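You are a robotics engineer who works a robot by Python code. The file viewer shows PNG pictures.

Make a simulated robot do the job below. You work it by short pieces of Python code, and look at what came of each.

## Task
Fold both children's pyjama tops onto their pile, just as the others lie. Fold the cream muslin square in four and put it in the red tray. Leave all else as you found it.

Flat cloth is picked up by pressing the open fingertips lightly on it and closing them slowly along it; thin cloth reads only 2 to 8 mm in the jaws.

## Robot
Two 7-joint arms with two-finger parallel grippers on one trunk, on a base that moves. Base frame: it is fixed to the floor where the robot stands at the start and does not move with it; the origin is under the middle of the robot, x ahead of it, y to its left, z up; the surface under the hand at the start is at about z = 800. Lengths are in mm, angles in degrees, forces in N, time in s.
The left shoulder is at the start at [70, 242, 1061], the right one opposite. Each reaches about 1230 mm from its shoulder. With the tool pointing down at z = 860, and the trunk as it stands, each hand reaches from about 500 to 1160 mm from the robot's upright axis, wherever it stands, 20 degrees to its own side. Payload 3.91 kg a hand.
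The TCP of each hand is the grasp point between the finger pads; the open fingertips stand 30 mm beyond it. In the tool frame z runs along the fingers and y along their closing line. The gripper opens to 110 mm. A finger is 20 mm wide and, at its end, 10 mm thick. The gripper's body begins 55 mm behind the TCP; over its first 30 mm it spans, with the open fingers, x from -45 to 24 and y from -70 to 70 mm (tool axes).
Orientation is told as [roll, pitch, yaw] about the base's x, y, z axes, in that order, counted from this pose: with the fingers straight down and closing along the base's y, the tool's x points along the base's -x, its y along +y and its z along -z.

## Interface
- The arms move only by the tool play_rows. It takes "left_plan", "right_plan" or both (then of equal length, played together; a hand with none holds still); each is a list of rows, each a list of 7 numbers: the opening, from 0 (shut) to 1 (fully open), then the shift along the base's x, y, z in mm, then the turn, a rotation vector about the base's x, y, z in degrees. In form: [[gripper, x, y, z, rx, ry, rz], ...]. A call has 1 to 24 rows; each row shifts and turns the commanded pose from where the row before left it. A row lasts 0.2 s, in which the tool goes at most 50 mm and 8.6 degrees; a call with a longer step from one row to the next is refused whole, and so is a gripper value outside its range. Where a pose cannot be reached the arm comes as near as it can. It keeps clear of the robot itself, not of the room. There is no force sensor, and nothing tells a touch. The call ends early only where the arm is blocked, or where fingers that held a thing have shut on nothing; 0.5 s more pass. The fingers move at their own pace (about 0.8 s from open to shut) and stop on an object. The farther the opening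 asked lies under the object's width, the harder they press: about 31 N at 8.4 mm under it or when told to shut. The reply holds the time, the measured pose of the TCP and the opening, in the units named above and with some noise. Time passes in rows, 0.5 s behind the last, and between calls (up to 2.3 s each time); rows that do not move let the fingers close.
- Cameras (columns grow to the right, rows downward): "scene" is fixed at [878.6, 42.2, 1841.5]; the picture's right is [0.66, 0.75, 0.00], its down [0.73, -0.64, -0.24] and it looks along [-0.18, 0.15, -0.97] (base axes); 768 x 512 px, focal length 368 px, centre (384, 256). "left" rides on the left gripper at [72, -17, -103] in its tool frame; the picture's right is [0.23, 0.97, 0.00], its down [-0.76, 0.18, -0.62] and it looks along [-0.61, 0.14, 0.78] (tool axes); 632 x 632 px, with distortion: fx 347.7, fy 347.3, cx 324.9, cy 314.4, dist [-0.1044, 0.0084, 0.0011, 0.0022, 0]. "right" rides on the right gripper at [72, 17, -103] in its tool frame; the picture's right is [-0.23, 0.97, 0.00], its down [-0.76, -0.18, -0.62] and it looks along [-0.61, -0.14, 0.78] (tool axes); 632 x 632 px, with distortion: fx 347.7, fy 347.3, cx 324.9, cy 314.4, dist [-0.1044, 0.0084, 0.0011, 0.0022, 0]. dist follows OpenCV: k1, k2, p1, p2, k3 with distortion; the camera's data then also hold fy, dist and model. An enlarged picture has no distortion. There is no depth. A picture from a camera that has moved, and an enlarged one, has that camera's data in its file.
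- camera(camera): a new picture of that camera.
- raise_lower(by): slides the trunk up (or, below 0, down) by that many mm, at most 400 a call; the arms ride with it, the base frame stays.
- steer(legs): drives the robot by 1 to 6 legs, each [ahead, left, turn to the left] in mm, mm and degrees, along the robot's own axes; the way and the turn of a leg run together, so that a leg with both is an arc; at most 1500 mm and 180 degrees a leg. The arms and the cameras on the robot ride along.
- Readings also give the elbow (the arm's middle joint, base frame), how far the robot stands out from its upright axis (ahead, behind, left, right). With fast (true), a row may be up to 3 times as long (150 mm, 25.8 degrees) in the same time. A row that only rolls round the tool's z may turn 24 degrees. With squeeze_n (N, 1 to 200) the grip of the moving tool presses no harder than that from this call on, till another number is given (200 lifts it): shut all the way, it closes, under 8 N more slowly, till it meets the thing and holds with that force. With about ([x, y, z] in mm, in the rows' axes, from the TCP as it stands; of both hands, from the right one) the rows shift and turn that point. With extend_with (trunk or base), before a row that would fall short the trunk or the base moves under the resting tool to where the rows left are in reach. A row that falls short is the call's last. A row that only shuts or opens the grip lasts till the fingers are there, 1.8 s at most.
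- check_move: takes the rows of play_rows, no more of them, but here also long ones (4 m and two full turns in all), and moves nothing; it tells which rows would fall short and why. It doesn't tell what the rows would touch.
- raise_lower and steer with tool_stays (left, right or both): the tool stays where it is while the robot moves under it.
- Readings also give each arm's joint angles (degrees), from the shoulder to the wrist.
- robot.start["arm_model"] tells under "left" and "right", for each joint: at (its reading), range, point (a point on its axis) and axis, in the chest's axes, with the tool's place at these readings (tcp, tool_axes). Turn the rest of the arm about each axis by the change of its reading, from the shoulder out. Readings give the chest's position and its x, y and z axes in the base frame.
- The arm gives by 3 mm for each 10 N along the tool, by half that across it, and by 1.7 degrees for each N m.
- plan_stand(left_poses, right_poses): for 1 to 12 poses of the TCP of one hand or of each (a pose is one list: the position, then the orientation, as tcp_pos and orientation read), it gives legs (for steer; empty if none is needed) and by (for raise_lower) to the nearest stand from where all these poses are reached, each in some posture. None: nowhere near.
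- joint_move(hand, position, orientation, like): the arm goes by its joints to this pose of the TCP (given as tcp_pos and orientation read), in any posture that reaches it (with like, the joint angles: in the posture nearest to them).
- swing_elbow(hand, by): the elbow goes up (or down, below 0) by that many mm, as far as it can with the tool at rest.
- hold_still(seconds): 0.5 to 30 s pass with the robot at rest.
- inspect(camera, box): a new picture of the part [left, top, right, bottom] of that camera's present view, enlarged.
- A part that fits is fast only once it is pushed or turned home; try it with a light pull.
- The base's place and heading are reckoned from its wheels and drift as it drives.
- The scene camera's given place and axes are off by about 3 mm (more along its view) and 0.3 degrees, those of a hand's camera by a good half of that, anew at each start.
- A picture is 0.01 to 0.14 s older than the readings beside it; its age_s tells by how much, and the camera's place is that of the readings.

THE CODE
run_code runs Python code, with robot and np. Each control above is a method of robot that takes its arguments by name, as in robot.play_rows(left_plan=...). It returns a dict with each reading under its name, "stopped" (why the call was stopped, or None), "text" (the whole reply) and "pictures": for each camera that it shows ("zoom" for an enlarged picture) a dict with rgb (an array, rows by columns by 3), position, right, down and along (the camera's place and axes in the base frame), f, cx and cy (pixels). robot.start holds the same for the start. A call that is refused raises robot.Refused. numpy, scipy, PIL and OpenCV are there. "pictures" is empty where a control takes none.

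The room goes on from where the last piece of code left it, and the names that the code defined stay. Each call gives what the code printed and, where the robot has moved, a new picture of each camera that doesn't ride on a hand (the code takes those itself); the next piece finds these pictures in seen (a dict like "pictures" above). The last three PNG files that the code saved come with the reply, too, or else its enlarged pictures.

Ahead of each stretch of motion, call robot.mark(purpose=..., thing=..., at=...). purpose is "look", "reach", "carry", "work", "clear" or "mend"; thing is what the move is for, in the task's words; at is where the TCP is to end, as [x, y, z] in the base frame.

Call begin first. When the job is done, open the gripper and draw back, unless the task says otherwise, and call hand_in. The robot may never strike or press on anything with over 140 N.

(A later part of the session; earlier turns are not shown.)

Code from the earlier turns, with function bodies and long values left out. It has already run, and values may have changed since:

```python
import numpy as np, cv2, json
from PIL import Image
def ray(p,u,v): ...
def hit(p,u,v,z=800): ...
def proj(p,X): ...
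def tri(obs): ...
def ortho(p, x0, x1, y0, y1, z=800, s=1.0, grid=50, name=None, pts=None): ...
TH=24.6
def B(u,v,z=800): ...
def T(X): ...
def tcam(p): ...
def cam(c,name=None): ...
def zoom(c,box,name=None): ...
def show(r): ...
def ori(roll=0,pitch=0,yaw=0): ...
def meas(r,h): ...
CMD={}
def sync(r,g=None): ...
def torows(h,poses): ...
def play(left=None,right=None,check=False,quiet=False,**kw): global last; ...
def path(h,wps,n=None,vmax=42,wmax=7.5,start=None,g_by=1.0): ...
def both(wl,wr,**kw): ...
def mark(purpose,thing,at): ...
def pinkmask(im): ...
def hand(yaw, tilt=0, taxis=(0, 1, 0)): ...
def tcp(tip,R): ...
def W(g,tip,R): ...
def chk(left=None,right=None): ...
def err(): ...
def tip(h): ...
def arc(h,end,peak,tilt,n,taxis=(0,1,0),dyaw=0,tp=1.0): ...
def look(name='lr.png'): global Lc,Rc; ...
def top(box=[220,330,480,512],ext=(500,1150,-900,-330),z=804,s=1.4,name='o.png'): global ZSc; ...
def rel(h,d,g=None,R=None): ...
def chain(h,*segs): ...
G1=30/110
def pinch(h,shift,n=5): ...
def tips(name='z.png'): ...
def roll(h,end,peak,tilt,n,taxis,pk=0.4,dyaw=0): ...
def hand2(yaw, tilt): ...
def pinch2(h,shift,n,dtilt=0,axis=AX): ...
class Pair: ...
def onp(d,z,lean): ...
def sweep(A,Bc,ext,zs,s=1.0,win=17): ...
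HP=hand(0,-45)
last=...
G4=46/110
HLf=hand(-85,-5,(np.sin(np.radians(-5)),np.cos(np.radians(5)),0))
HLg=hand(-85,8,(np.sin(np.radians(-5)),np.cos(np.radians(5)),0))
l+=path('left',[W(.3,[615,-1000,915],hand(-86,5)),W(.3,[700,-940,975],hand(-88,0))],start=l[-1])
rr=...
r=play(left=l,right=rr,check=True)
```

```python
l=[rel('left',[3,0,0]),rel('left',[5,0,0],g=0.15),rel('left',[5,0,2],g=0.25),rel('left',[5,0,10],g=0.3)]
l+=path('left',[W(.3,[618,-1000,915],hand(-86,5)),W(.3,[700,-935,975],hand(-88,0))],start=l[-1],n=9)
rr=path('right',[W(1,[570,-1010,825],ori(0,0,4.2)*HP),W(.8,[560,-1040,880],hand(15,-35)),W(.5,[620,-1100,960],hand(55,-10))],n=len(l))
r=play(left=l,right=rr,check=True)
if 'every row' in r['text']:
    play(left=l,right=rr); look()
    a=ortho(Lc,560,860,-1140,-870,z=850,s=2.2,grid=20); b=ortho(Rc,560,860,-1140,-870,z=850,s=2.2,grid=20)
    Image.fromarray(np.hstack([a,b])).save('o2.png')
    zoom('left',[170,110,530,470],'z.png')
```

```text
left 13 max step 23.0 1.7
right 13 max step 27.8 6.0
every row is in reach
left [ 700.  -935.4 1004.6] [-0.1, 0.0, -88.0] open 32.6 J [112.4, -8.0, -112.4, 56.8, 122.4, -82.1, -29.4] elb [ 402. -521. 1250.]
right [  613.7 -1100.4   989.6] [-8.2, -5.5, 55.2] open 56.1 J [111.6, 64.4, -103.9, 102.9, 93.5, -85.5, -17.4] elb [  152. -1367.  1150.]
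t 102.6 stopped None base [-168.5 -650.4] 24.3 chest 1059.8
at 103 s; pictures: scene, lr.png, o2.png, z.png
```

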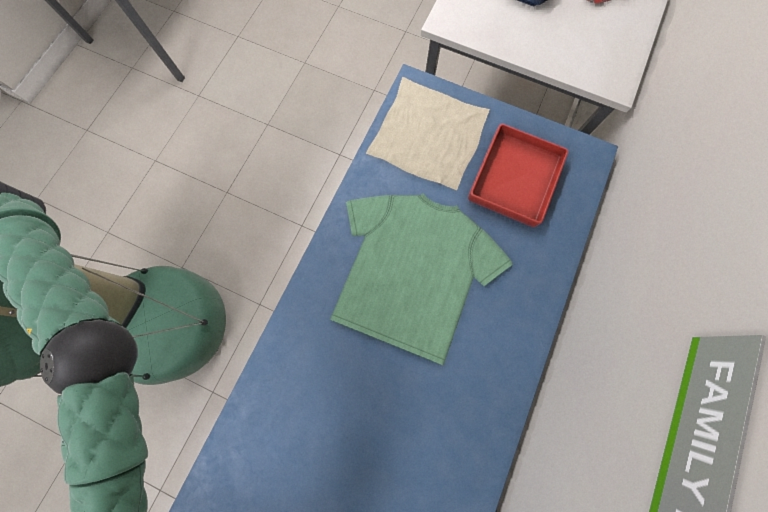

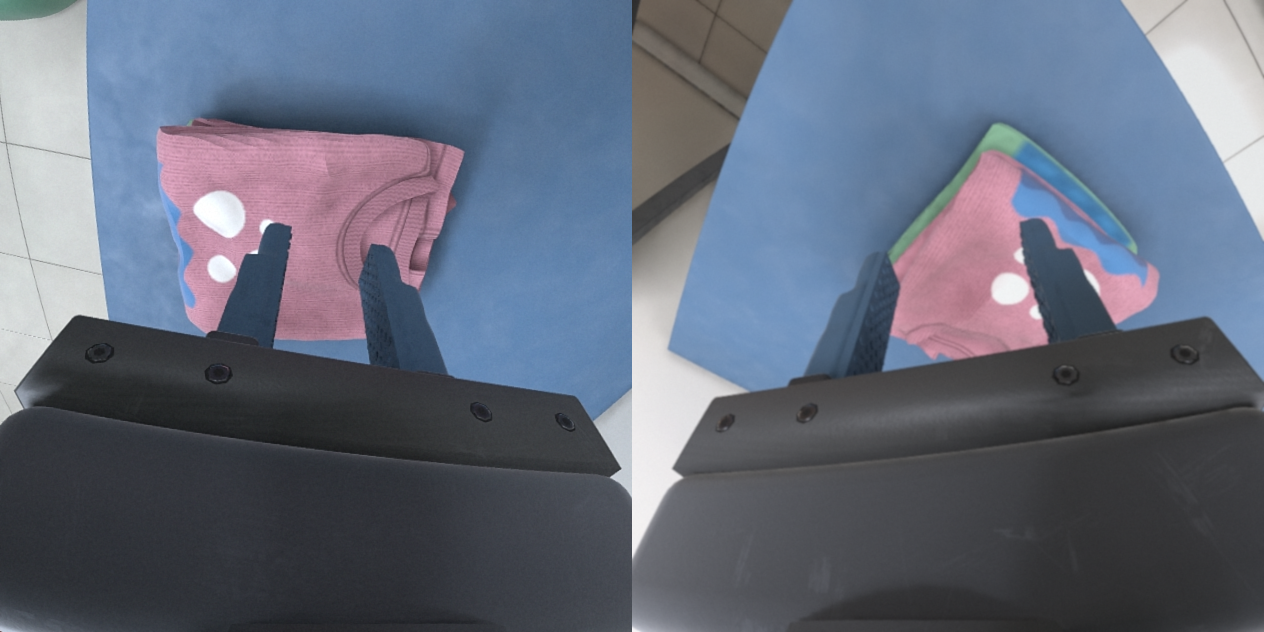

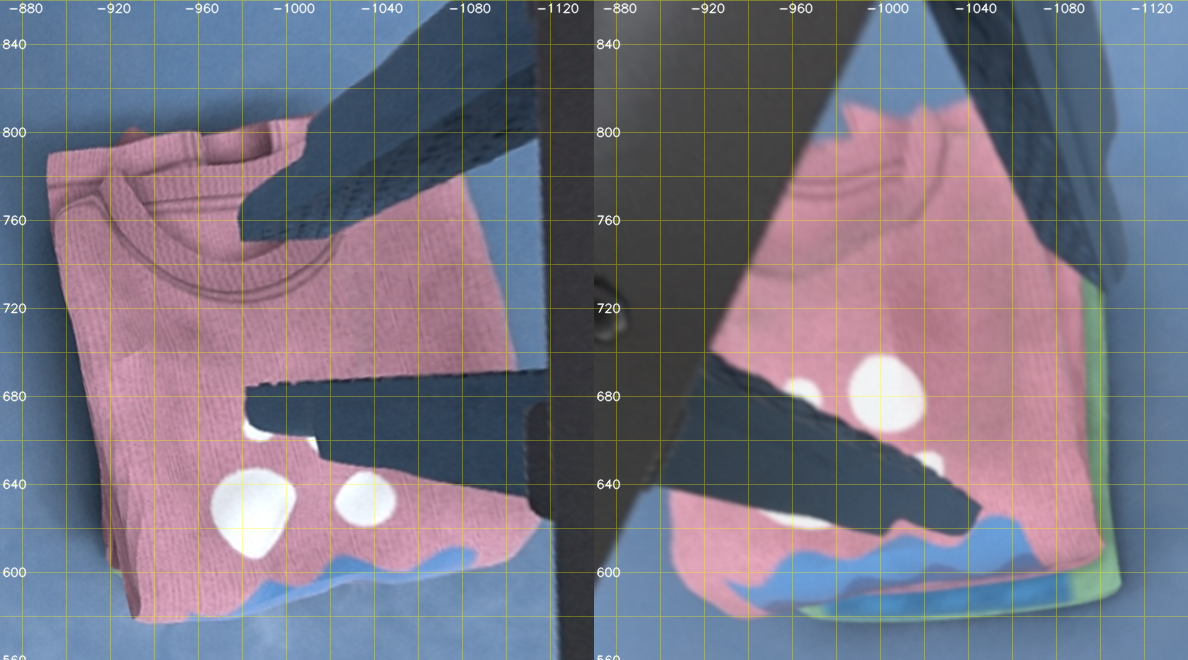

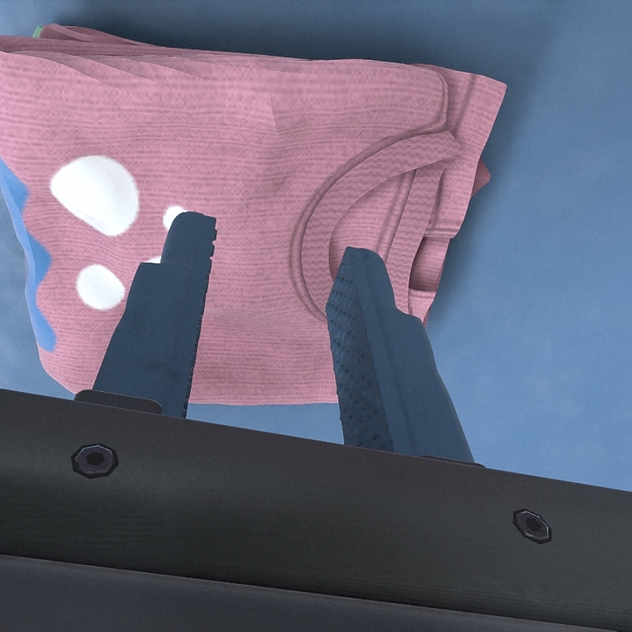

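```python
L_pile,R_pile=Lc,Rc
def drive(u,v,head=TH,**kw):
    global last
    x,y,h=last['robot x, y, heading']; d=B(u,v)[:2]-np.array([x,y]); dh=head-h; a=np.radians(h+dh/2)
    leg=np.array([[np.cos(a),np.sin(a)],[-np.sin(a),np.cos(a)]])@d
    last=robot.steer(legs=[[float(leg[0]),float(leg[1]),float(dh)]],**kw); show(last); sync(last)
mark('reach','green pyjama top: far sleeve and hem corner',[1038,28,830])
drive(0,-165)
HLg0,HRg0=hand(-93),hand(87)
mv=both([W(G1,[985,-120,920],hand(-92)),W(G1,[1036,30,838],HLg0)],[W(G1,[915,-400,905],hand(80,-2)),W(G1,[966,-283,838],HRg0)])
r=play(**mv,check=True)
if 'every row' in r['text']:
    play(**mv); err(); look()
    a=ortho(Lc,930,1110,-90,110,z=803,s=3,grid=20); b=ortho(Rc,870,1050,-370,-170,z=803,s=3,grid=20)
    Image.fromarray(np.hstack([a,b])).save('o.png')
```

```text
left [ 867.2 -436.5 1004.9] [0.0, 0.2, -87.6] open 32.6 J [112.5, -8.2, -112.3, 56.8, 122.4, -82.1, -29.3] elb [ 567.  -23. 1250.]
right [ 783.5 -601.7  989.2] [-8.2, -5.7, 55.6] open 56.1 J [111.6, 64.5, -103.9, 102.9, 93.5, -85.5, -17.5] elb [ 323. -870. 1150.]
t 105.7 stopped None base [   1.  -155.7] 24.7 chest 1059.8
left 15 max step 39.2 0.6
right 15 max step 29.4 3.8
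every row is in reach
left [1036.2   33.1  868.4] [-0.1, -0.2, -92.9] open 29.6 J [103.4, 20.5, -119.0, 55.9, 114.3, -77.3, -63.3] elb [ 579.  246. 1162.]
right [ 966.2 -281.   869.1] [0.0, 0.1, 86.9] open 30.3 J [98.0, 25.9, -102.8, 71.3, 99.3, -83.2, -42.7] elb [ 571. -600. 1121.]
t 109.1 stopped None base [   0.9 -156. ] 24.7 chest 1058.8
{'left': array([0.2, 3.1, 0.4]), 'right': array([0.2, 2. , 1.1])}
at 109 s; pictures: scene, lr.png, o.png
```

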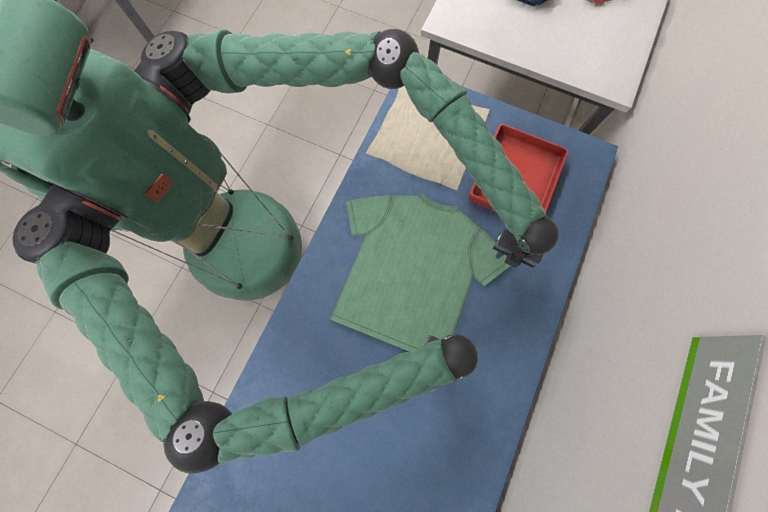

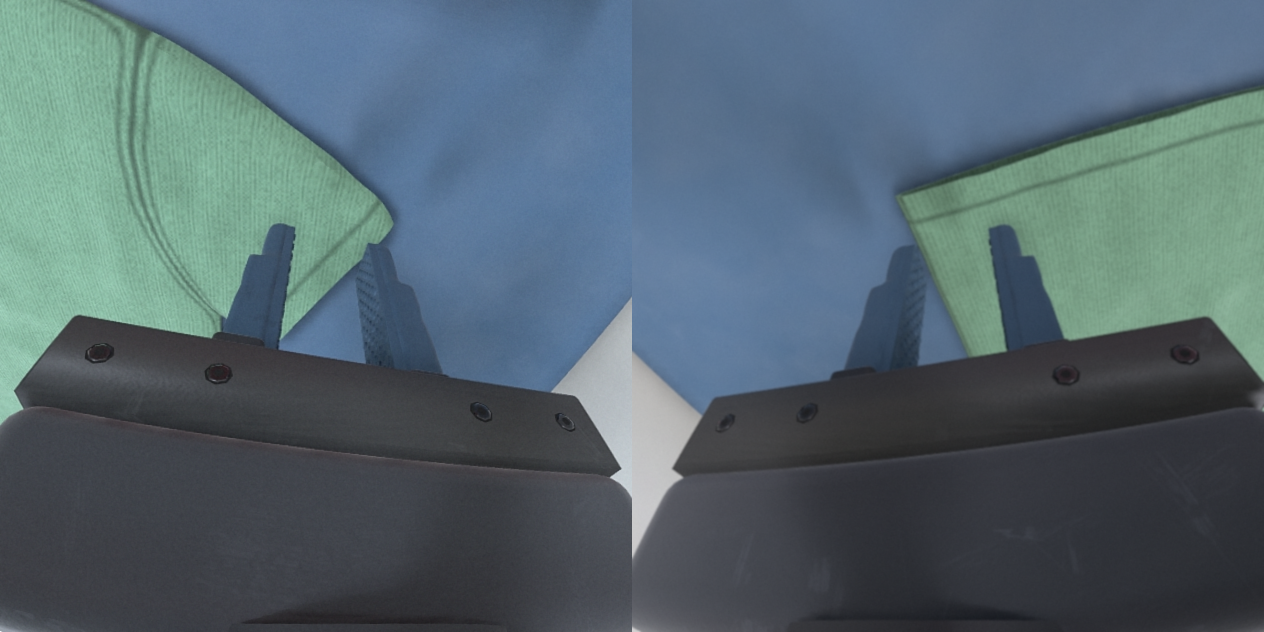

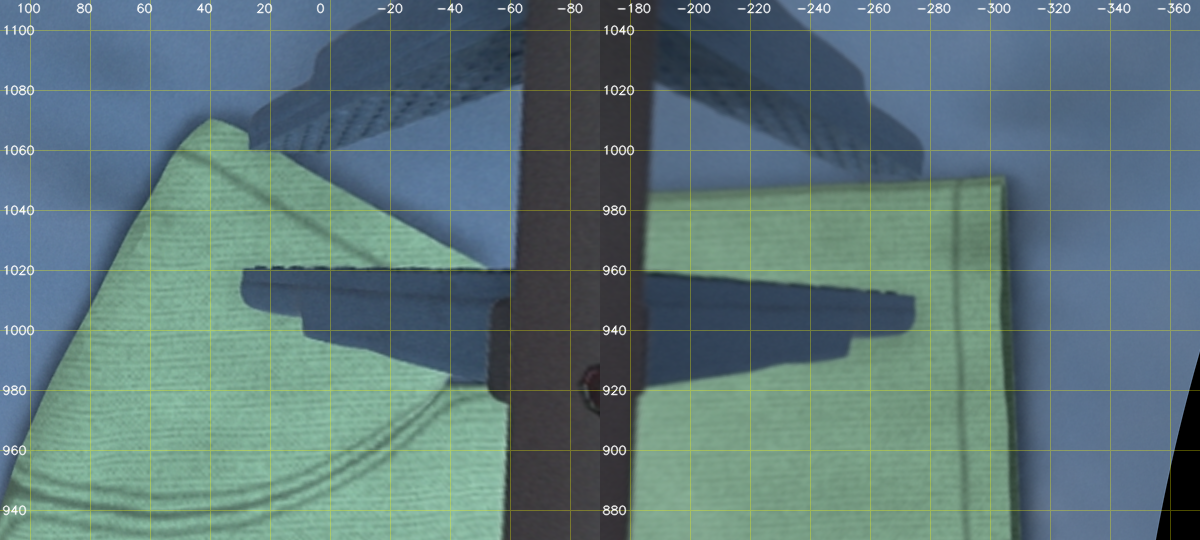

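```python
for h in CMD: CMD[h]['p']=meas(last,h)[0]
HLg0,HRg0=hand(-87),hand(93)
mv={}
for h,p,R in (('left',[1044,35,0],HLg0),('right',[970,-281,0],HRg0)):
    p=np.array(p,float); mv[h]=path(h,[W(G1,p+[0,0,811],R)],n=3)+[W(G1,p+[0,0,803],R),W(G1,p+[0,0,800],R)]
play(**mv); err()
e=[meas(last,h)[0][2]-CMD[h]['p'][2] for h in CMD]
if min(e)>1.2 and max(e)<4.5:
    play(left=pinch('left',[-13,-0.7,0]),right=pinch('right',[-13,-0.7,0])); err()
tips(); top([310,180,550,380],(500,1150,-400,200));
```

```text
left [1044.    34.7  832.3] [0.2, -0.1, -87.1] open 29.6 J [100.6, 19.6, -118.9, 53.6, 113.3, -75.5, -58.5] elb [ 586.  239. 1139.]
right [ 970.4 -281.   832.2] [0.2, 0.0, 92.9] open 30.3 J [95.7, 25.2, -103.3, 69.9, 98.3, -81.2, -49.3] elb [ 575. -596. 1102.]
t 110.4 stopped None base [   0.9 -156. ] 24.7 chest 1059.8
{'left': array([-0. , -0.3,  2.3]), 'right': array([0.4, 0. , 2.2])}
left [1031.9   33.9  832.4] [0.0, -0.5, -87.0] open 0.0 J [101.6, 20.7, -119.8, 56.8, 113.9, -74.5, -57.0] elb [ 582.  250. 1147.]
right [ 957.8 -281.1  832.4] [-0.2, 0.1, 93.0] open 3.7 J [95.9, 26.5, -103.3, 72.8, 97.5, -80.8, -47.6] elb [ 571. -606. 1103.]
t 111.8 stopped None base [   0.9 -156. ] 24.7 chest 1060.1
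{'left': array([ 0.9, -0.4,  2.4]), 'right': array([0.8, 0.6, 2.4])}
at 112 s; pictures: scene, z.png, o.png
```

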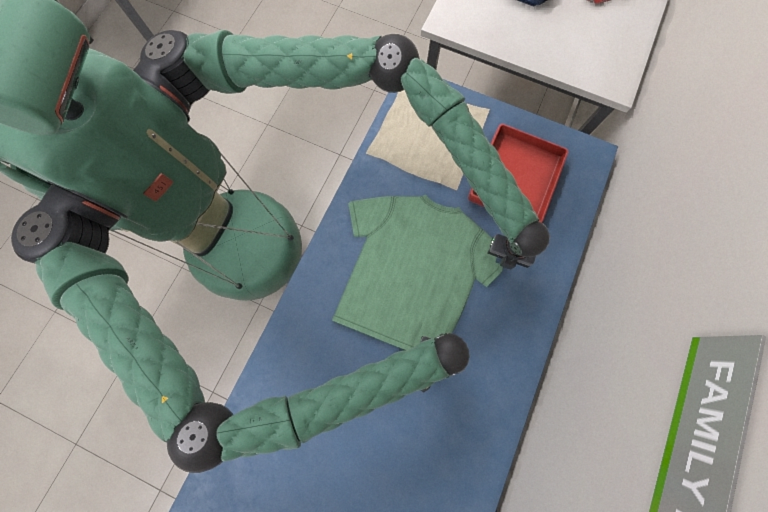

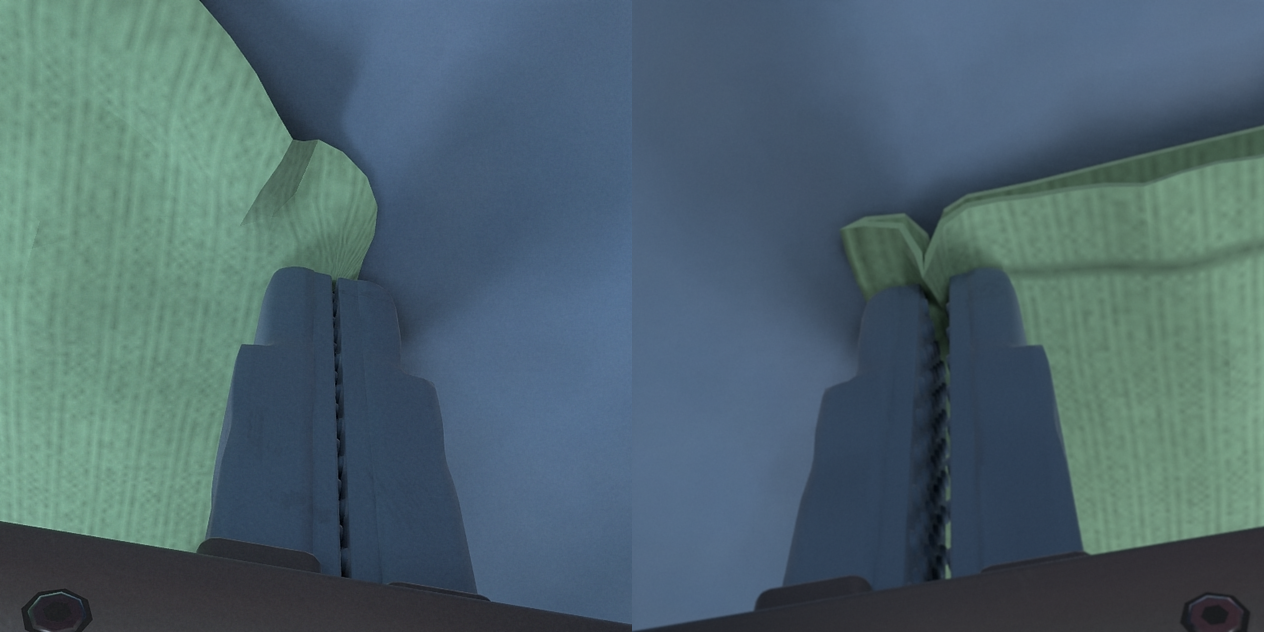

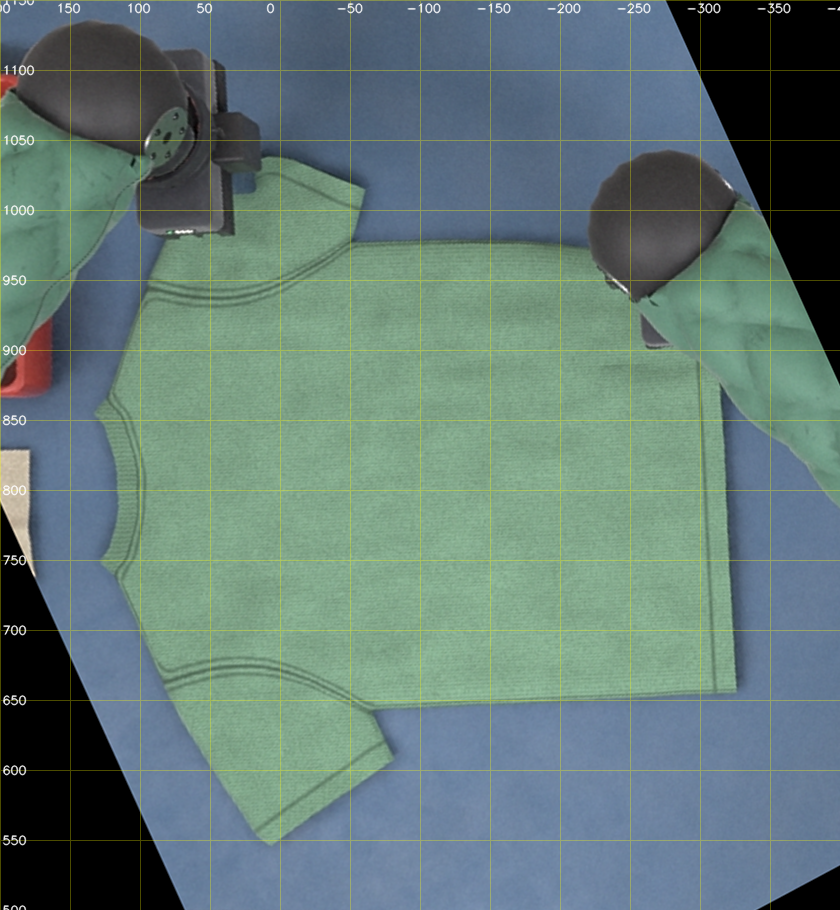

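```python
mark('work','green pyjama top: fold far side in',[1024,34,855])
play(left=path('left',[rel('left',[-6,0,26])],n=3)); tips()
Lc=cam('left'); ortho(Lc,930,1110,-90,110,z=803,s=3,grid=20,name='o.png');
```

```text
left [1024.9   34.6  856.2] [-0.1, -0.5, -87.0] open 0.0 J [103.1, 21.8, -118.9, 58.7, 113.5, -76.0, -56.1] elb [ 576.  259. 1160.]
right [ 957.7 -281.1  832.4] [-0.2, 0.1, 93.0] open 3.7 J [95.9, 26.5, -103.3, 72.9, 97.5, -80.9, -47.6] elb [ 570. -606. 1104.]
t 112.8 stopped None base [   0.8 -156. ] 24.7 chest 1060.0
at 113 s; pictures: scene, z.png, o.png
```

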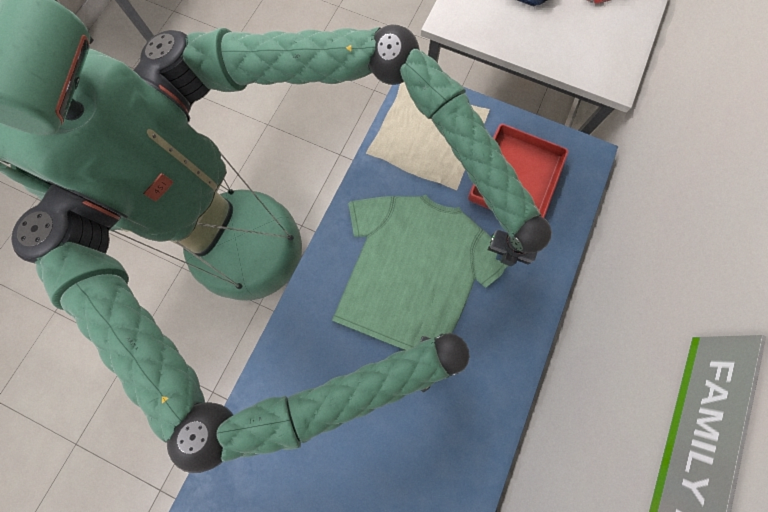

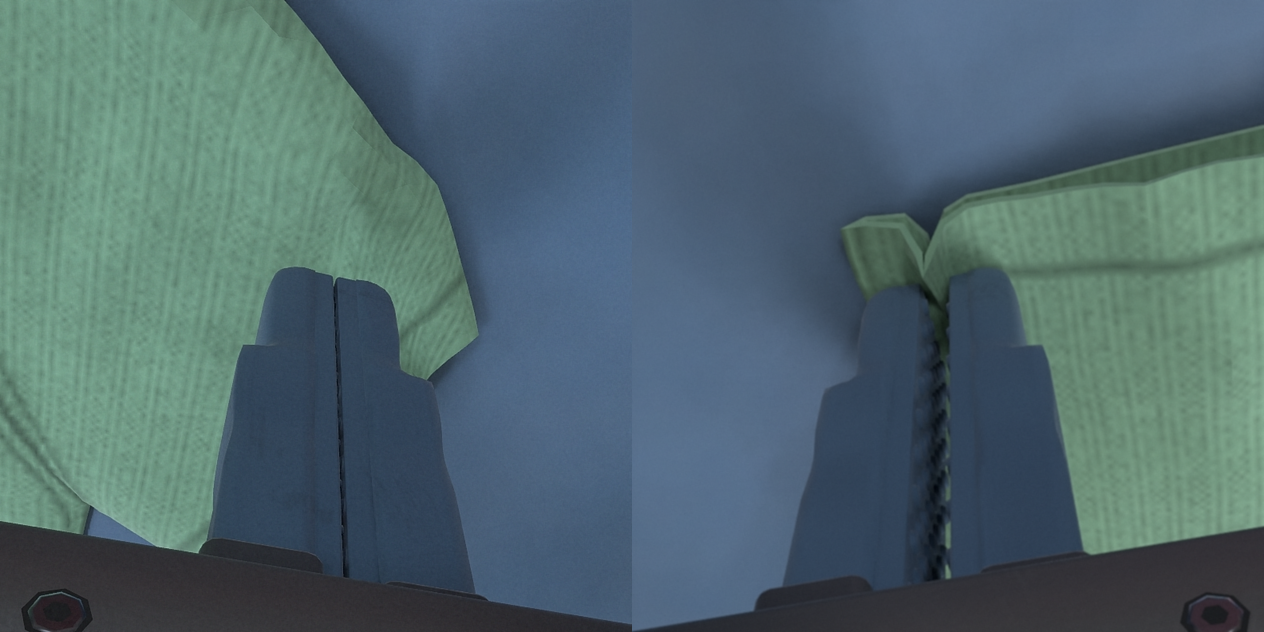

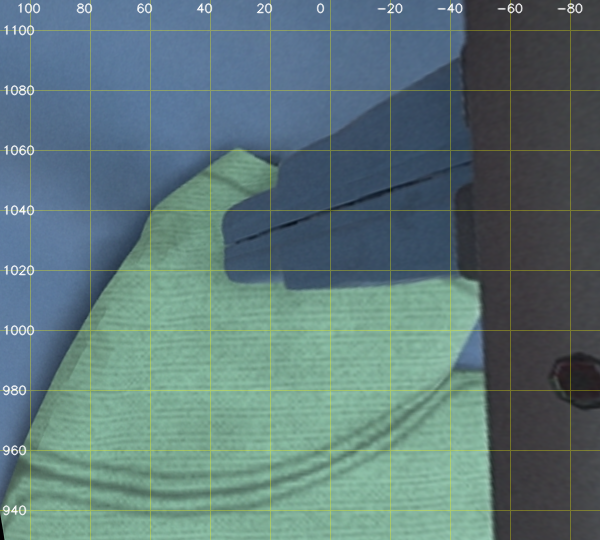

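```python
mark('mend','green pyjama top: far sleeve',[1029,32,830])
g=35/110; p=np.array([1029,32,0.])
l=[W(g,p+[-2,1,826],HLg0),W(g,p+[0,0,823],HLg0),W(g,p+[0,0,812],HLg0),W(g,p+[0,0,803],HLg0),W(g,p+[0,0,800],HLg0),W(g,p+[0,0,800],HLg0)]
play(left=l,quiet=True); err()
play(left=pinch('left',[-15,-0.7,0],6)); err(); tips(); top([310,180,550,380],(500,1150,-400,200));
```

```text
{'left': array([ 0.3, -0.2,  2.5]), 'right': array([0.5, 0.5, 2.5])}
left [1014.7   30.9  832.3] [0.0, -0.3, -87.0] open 5.4 J [102.4, 22.4, -119.7, 61.1, 112.7, -73.9, -54.5] elb [ 575.  264. 1153.]
right [ 957.7 -281.1  832.4] [-0.2, 0.1, 92.9] open 3.7 J [95.8, 26.4, -103.3, 72.8, 97.6, -80.9, -47.6] elb [ 571. -606. 1103.]
t 115.9 stopped None base [   0.9 -156. ] 24.7 chest 1060.2
{'left': array([ 0.7, -0.4,  2.3]), 'right': array([0.7, 0.6, 2.4])}
at 116 s; pictures: scene, z.png, o.png
```

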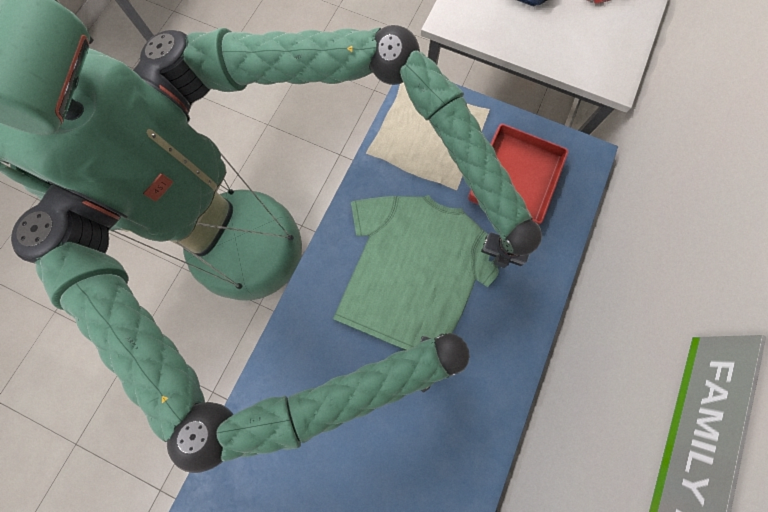

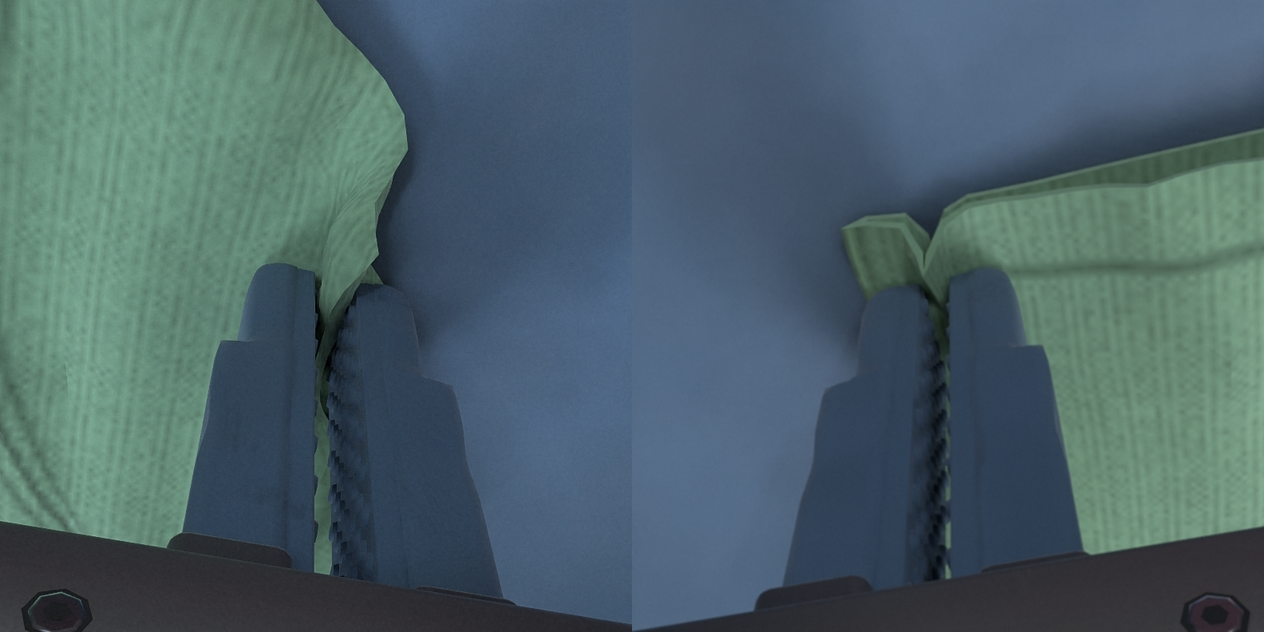

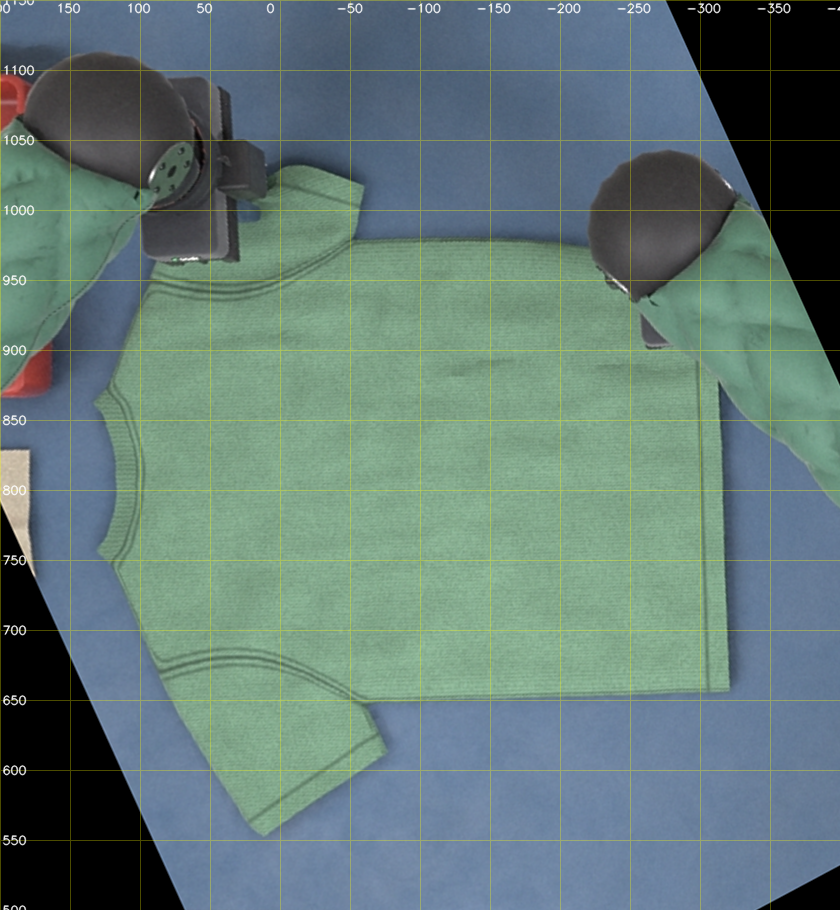

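```python
mv=dict(left=arc('left',[803,24,838],56,-55,13),right=arc('right',[882,-284,820],26,-45,13))
r=play(**mv,check=True)
if 'every row' in r['text']:
    mark('work','green pyjama top: fold far side in',[779,24,855])
    play(**mv); err(); look(); top([310,180,550,380],(500,1150,-400,200));
```

```text
left 13 max step 28.5 5.0
right 13 max step 11.6 4.1
every row is in reach
left [778.2  23.8 855.3] [54.9, -2.8, -88.4] open 3.7 J [109.3, 45.9, -123.9, 124.3, 28.5, -64.2, 15.5] elb [ 453.  455. 1172.]
right [ 861.1 -282.9  841.2] [-45.1, 2.5, 91.8] open 3.4 J [99.4, 39.7, -110.4, 109.8, 44.0, -64.2, -6.0] elb [ 507. -716. 1119.]
t 118.9 stopped None base [   0.9 -156. ] 24.7 chest 1059.0
{'left': array([-0.2, -0.2,  0.1]), 'right': array([ 0.3,  1.1, -0. ])}
at 119 s; pictures: scene, lr.png, o.png
```

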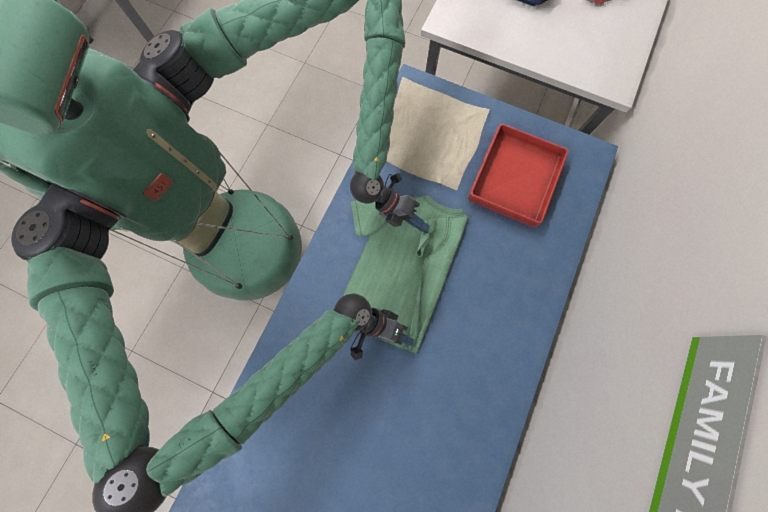

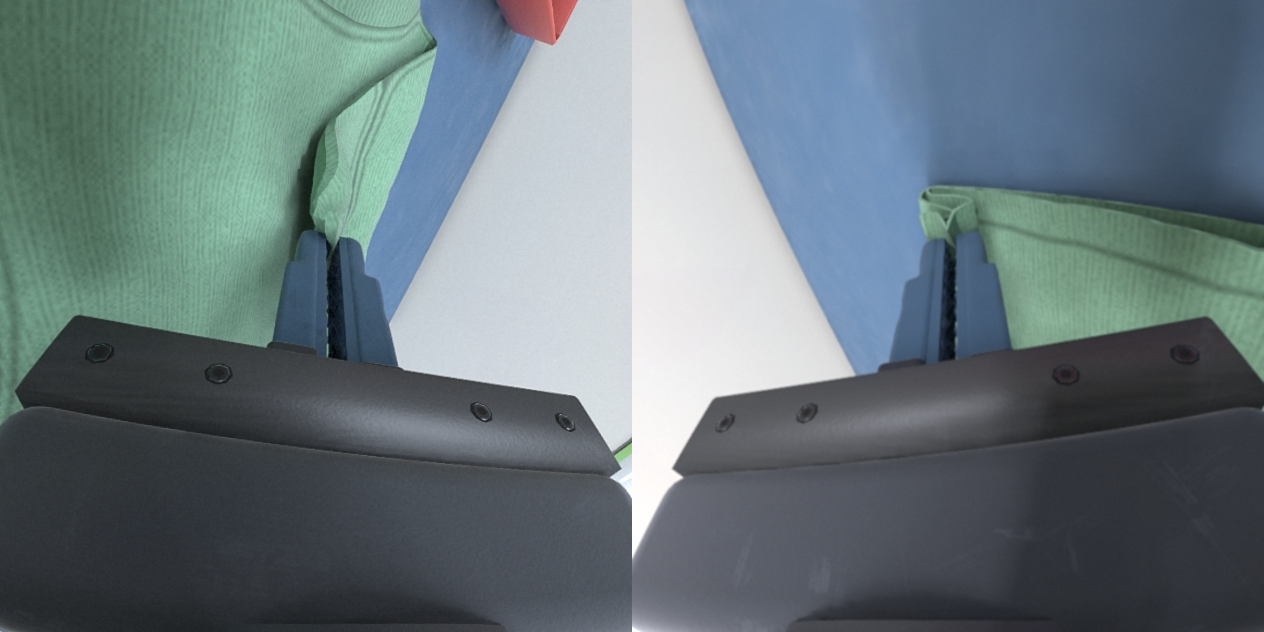

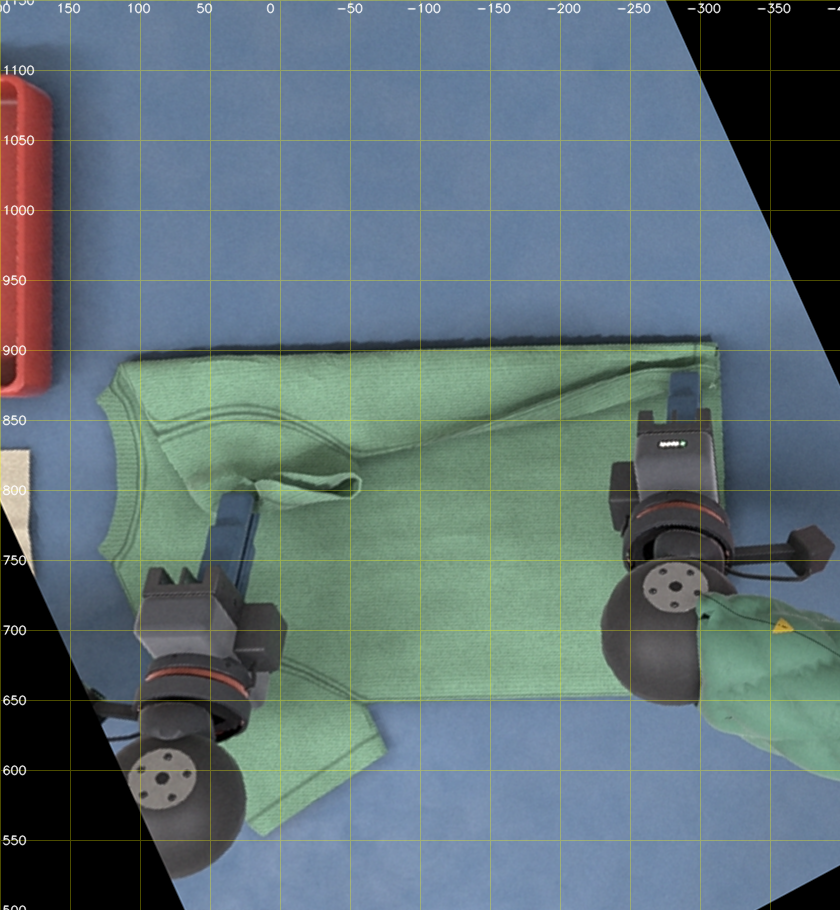

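```python
mark('clear','green pyjama top',[600,18,870])
l=[rel('left',[-3,0,-1]),rel('left',[-6,0,-2],g=0.12),rel('left',[-10,0,-3],g=0.22),rel('left',[-22,0,-4],g=0.25),rel('left',[-42,0,-4],g=0.27),rel('left',[-66,-1,0],g=0.29)]
r=[rel('right',[-1,0,0]),rel('right',[-3,0,1],g=0.12),rel('right',[-7,0,3],g=0.22),rel('right',[-17,0,5],g=0.25),rel('right',[-35,0,9],g=0.27),rel('right',[-58,0,15],g=0.27)]
G5=33/110
l+=path('left',[W(G5,[660,18,862],hand(-88,-28)),W(G5,[592,18,842],hand(-88))],n=10,start=l[-1]); r+=path('right',[W(G1,[740,-290,856],hand(92,-22)),W(G1,[686,-293,842],hand(92))],n=10,start=r[-1])
c=play(left=l,right=r,check=True)
if 'every row' in c['text']:
    play(left=l,right=r); err(); look(); top([310,180,550,380],(500,1150,-400,200));
    a=ortho(Lc,520,700,-100,100,z=803,s=3,grid=20); b=ortho(Rc,620,800,-370,-170,z=803,s=3,grid=20)
    Image.fromarray(np.hstack([a,b])).save('o2.png')
```

```text
left 16 max step 24.4 6.6
right 16 max step 23.8 5.4
every row is in reach
left [591.9  18.3 872.6] [0.1, -0.4, -88.1] open 31.6 J [117.6, 47.9, -121.0, 129.1, 97.9, -70.8, -13.2] elb [ 422.  467. 1224.]
right [ 686.  -292.7  871.6] [-0.2, 0.2, 92.2] open 30.3 J [103.9, 43.7, -106.0, 116.3, 95.6, -79.9, -21.3] elb [ 478. -745. 1151.]
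t 123.1 stopped None base [   0.8 -156. ] 24.7 chest 1060.6
{'left': array([-0.1,  0.3,  0.6]), 'right': array([ 0. ,  0.3, -0.4])}
at 123 s; pictures: scene, lr.png, o.png, o2.png
```

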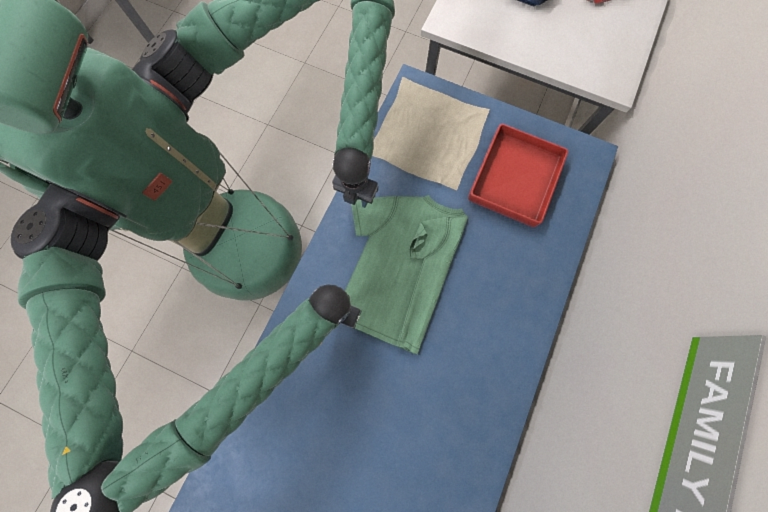

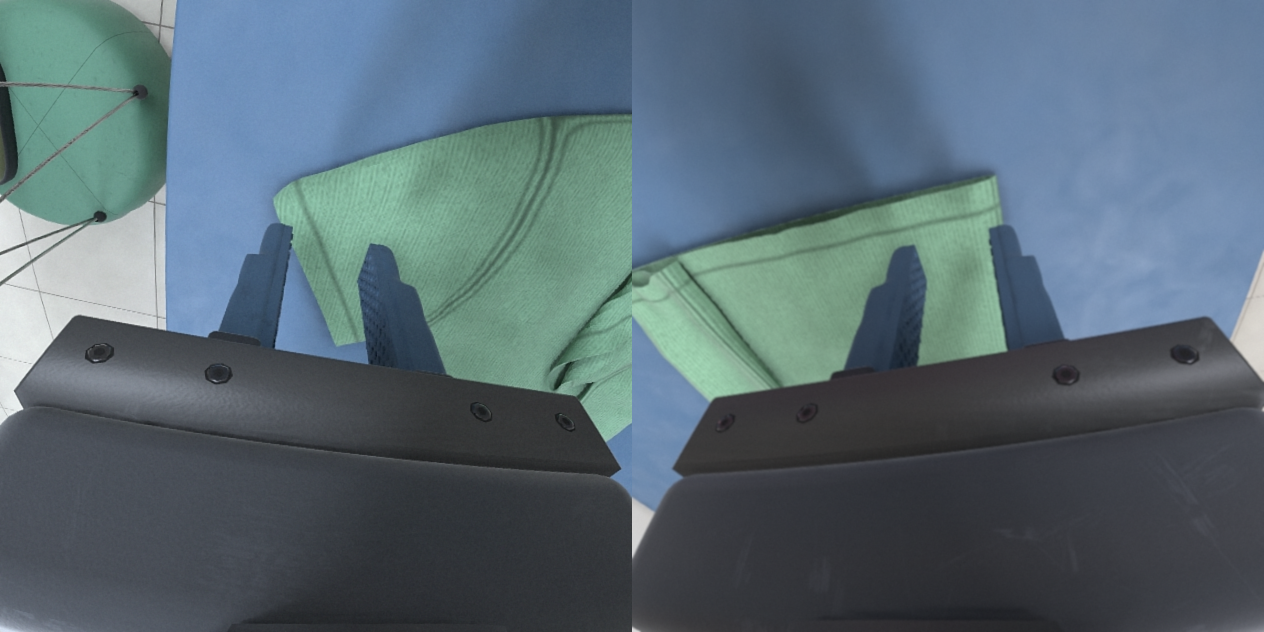

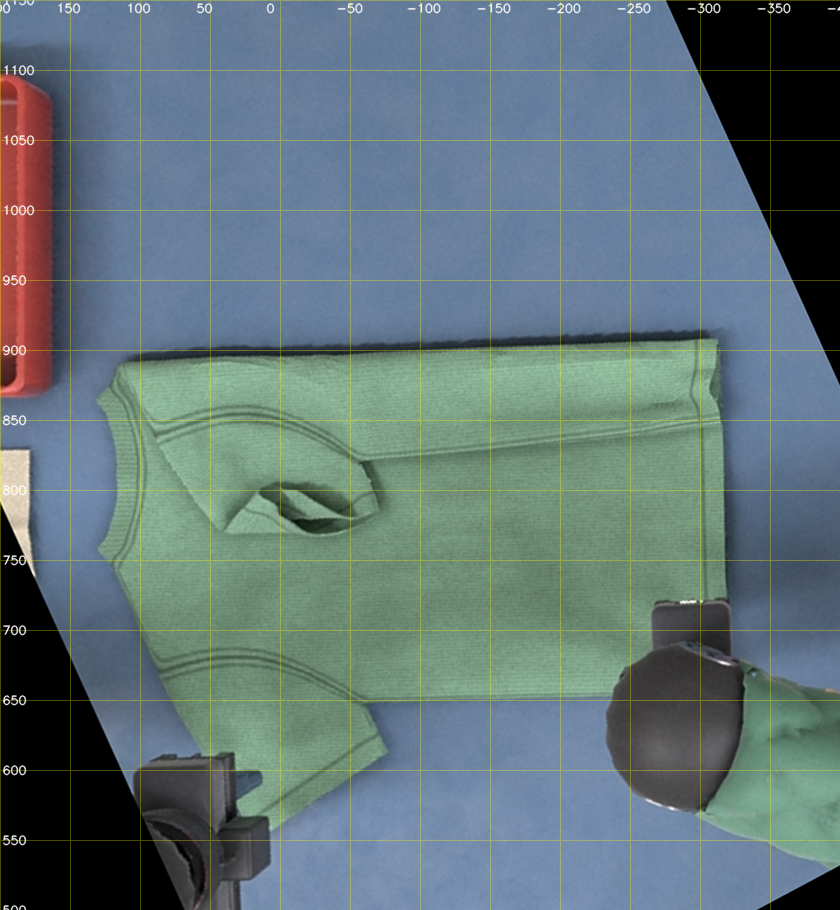

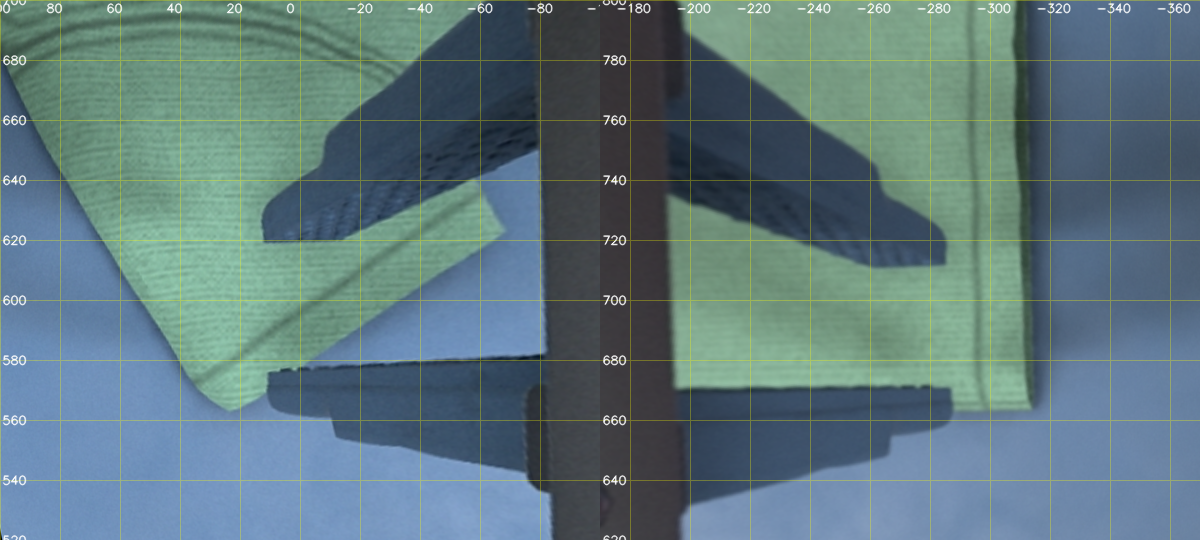

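```python
mark('reach','green pyjama top: near sleeve and hem corner',[593,20,830])
HLg1,HRg1=hand(-88),hand(92); mv={}
for h,p,R,g in (('left',[593,20,0],HLg1,G5),('right',[685,-290,0],HRg1,G1)):
    p=np.array(p,float); mv[h]=path(h,[W(g,p+[0,0,811],R)],n=3)+[W(g,p+[0,0,803],R),W(g,p+[0,0,800],R)]
play(**mv,quiet=True); err()
e=[meas(last,h)[0][2]-CMD[h]['p'][2] for h in CMD]
if min(e)>1.2 and max(e)<4.5:
    play(left=pinch('left',[14,0.5,0]),right=pinch('right',[13,0.5,0])); err()
tips(); top([310,180,550,380],(500,1150,-400,200));
```

```text
{'left': array([-0. ,  0.3,  2.3]), 'right': array([0.5, 0.5, 2.1])}
left [607.5  21.  832.3] [-0.2, -0.5, -88.1] open 2.4 J [114.7, 46.7, -123.2, 126.8, 95.0, -68.0, -14.0] elb [ 436.  460. 1208.]
right [ 698.8 -288.7  832.1] [0.0, 0.3, 92.2] open 3.7 J [101.4, 42.2, -107.8, 114.1, 93.2, -77.6, -21.8] elb [ 491. -734. 1135.]
t 126.2 stopped None base [   0.8 -156. ] 24.7 chest 1061.4
{'left': array([0.5, 0.5, 2.3]), 'right': array([0.8, 0.8, 2.1])}
at 126 s; pictures: scene, z.png, o.png
```

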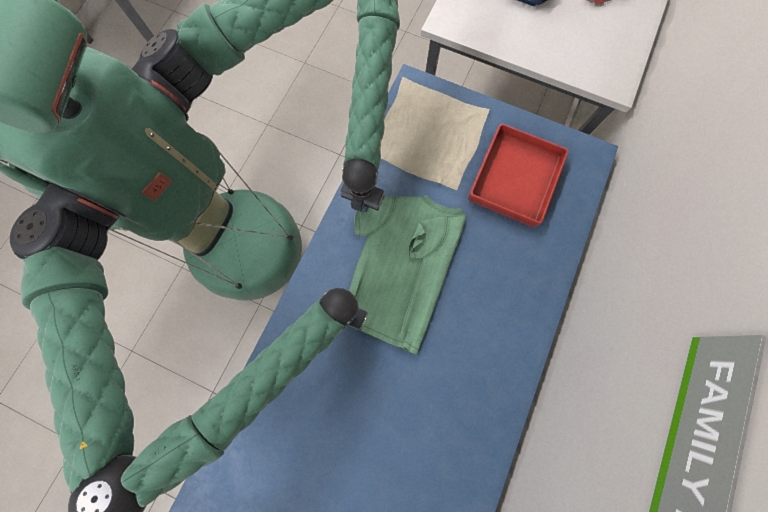

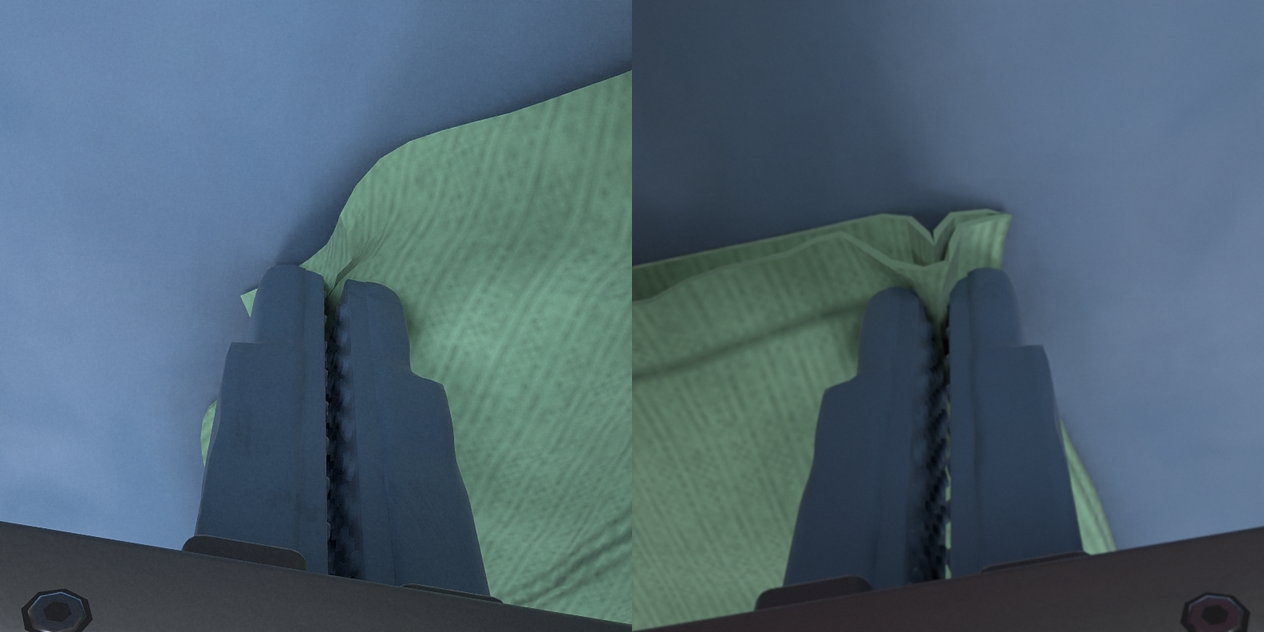

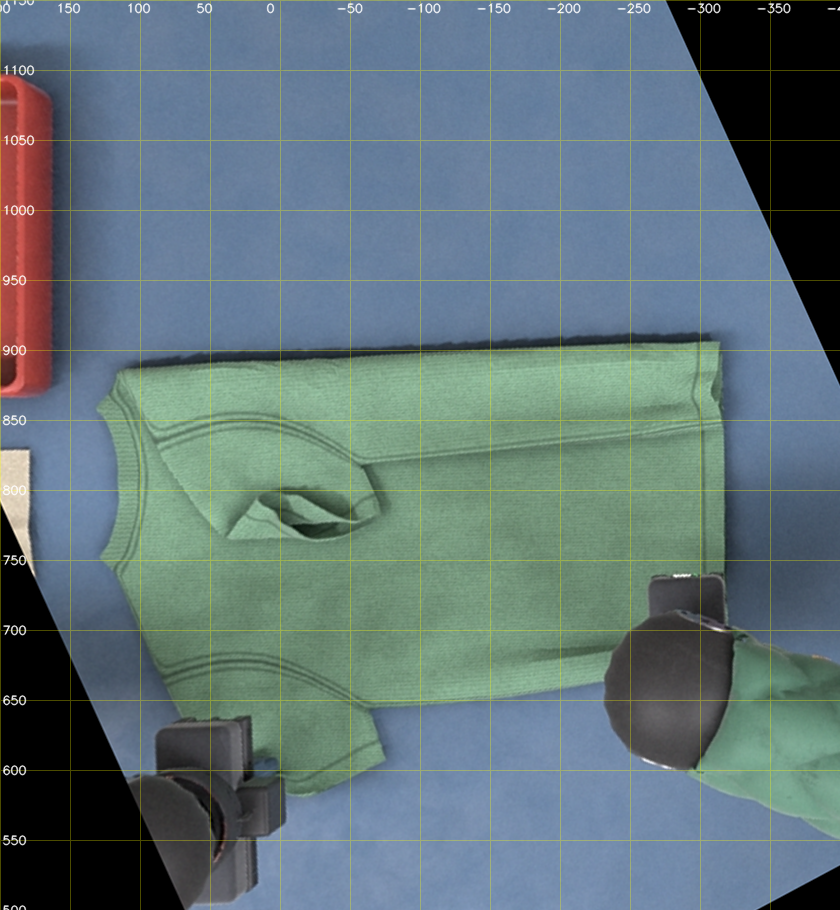

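```python
mv=dict(left=arc('left',[833,29,842],60,52,13),right=arc('right',[769,-287,820],26,45,13))
r=play(**mv,check=True)
if 'every row' in r['text']:
    mark('work','green pyjama top: fold near side in',[856,29,860])
    play(**mv); err(); look(); top([310,180,550,380],(500,1150,-400,200));
```

```text
left 13 max step 30.4 4.7
right 13 max step 11.3 4.1
every row is in reach
left [857.   29.1 860.6] [-51.9, 1.5, -88.5] open 2.0 J [101.3, 22.1, -122.6, 62.5, 141.7, -114.0, -53.3] elb [ 578.  262. 1142.]
right [ 790.7 -287.3  840.8] [44.8, -1.1, 91.4] open 3.4 J [94.4, 29.1, -105.4, 78.8, 129.6, -107.5, -41.7] elb [ 561. -629. 1089.]
t 129.3 stopped None base [   0.8 -156. ] 24.7 chest 1060.1
{'left': array([0.4, 0.1, 0.1]), 'right': array([ 0.4, -0.3, -0.4])}
at 129 s; pictures: scene, lr.png, o.png
```

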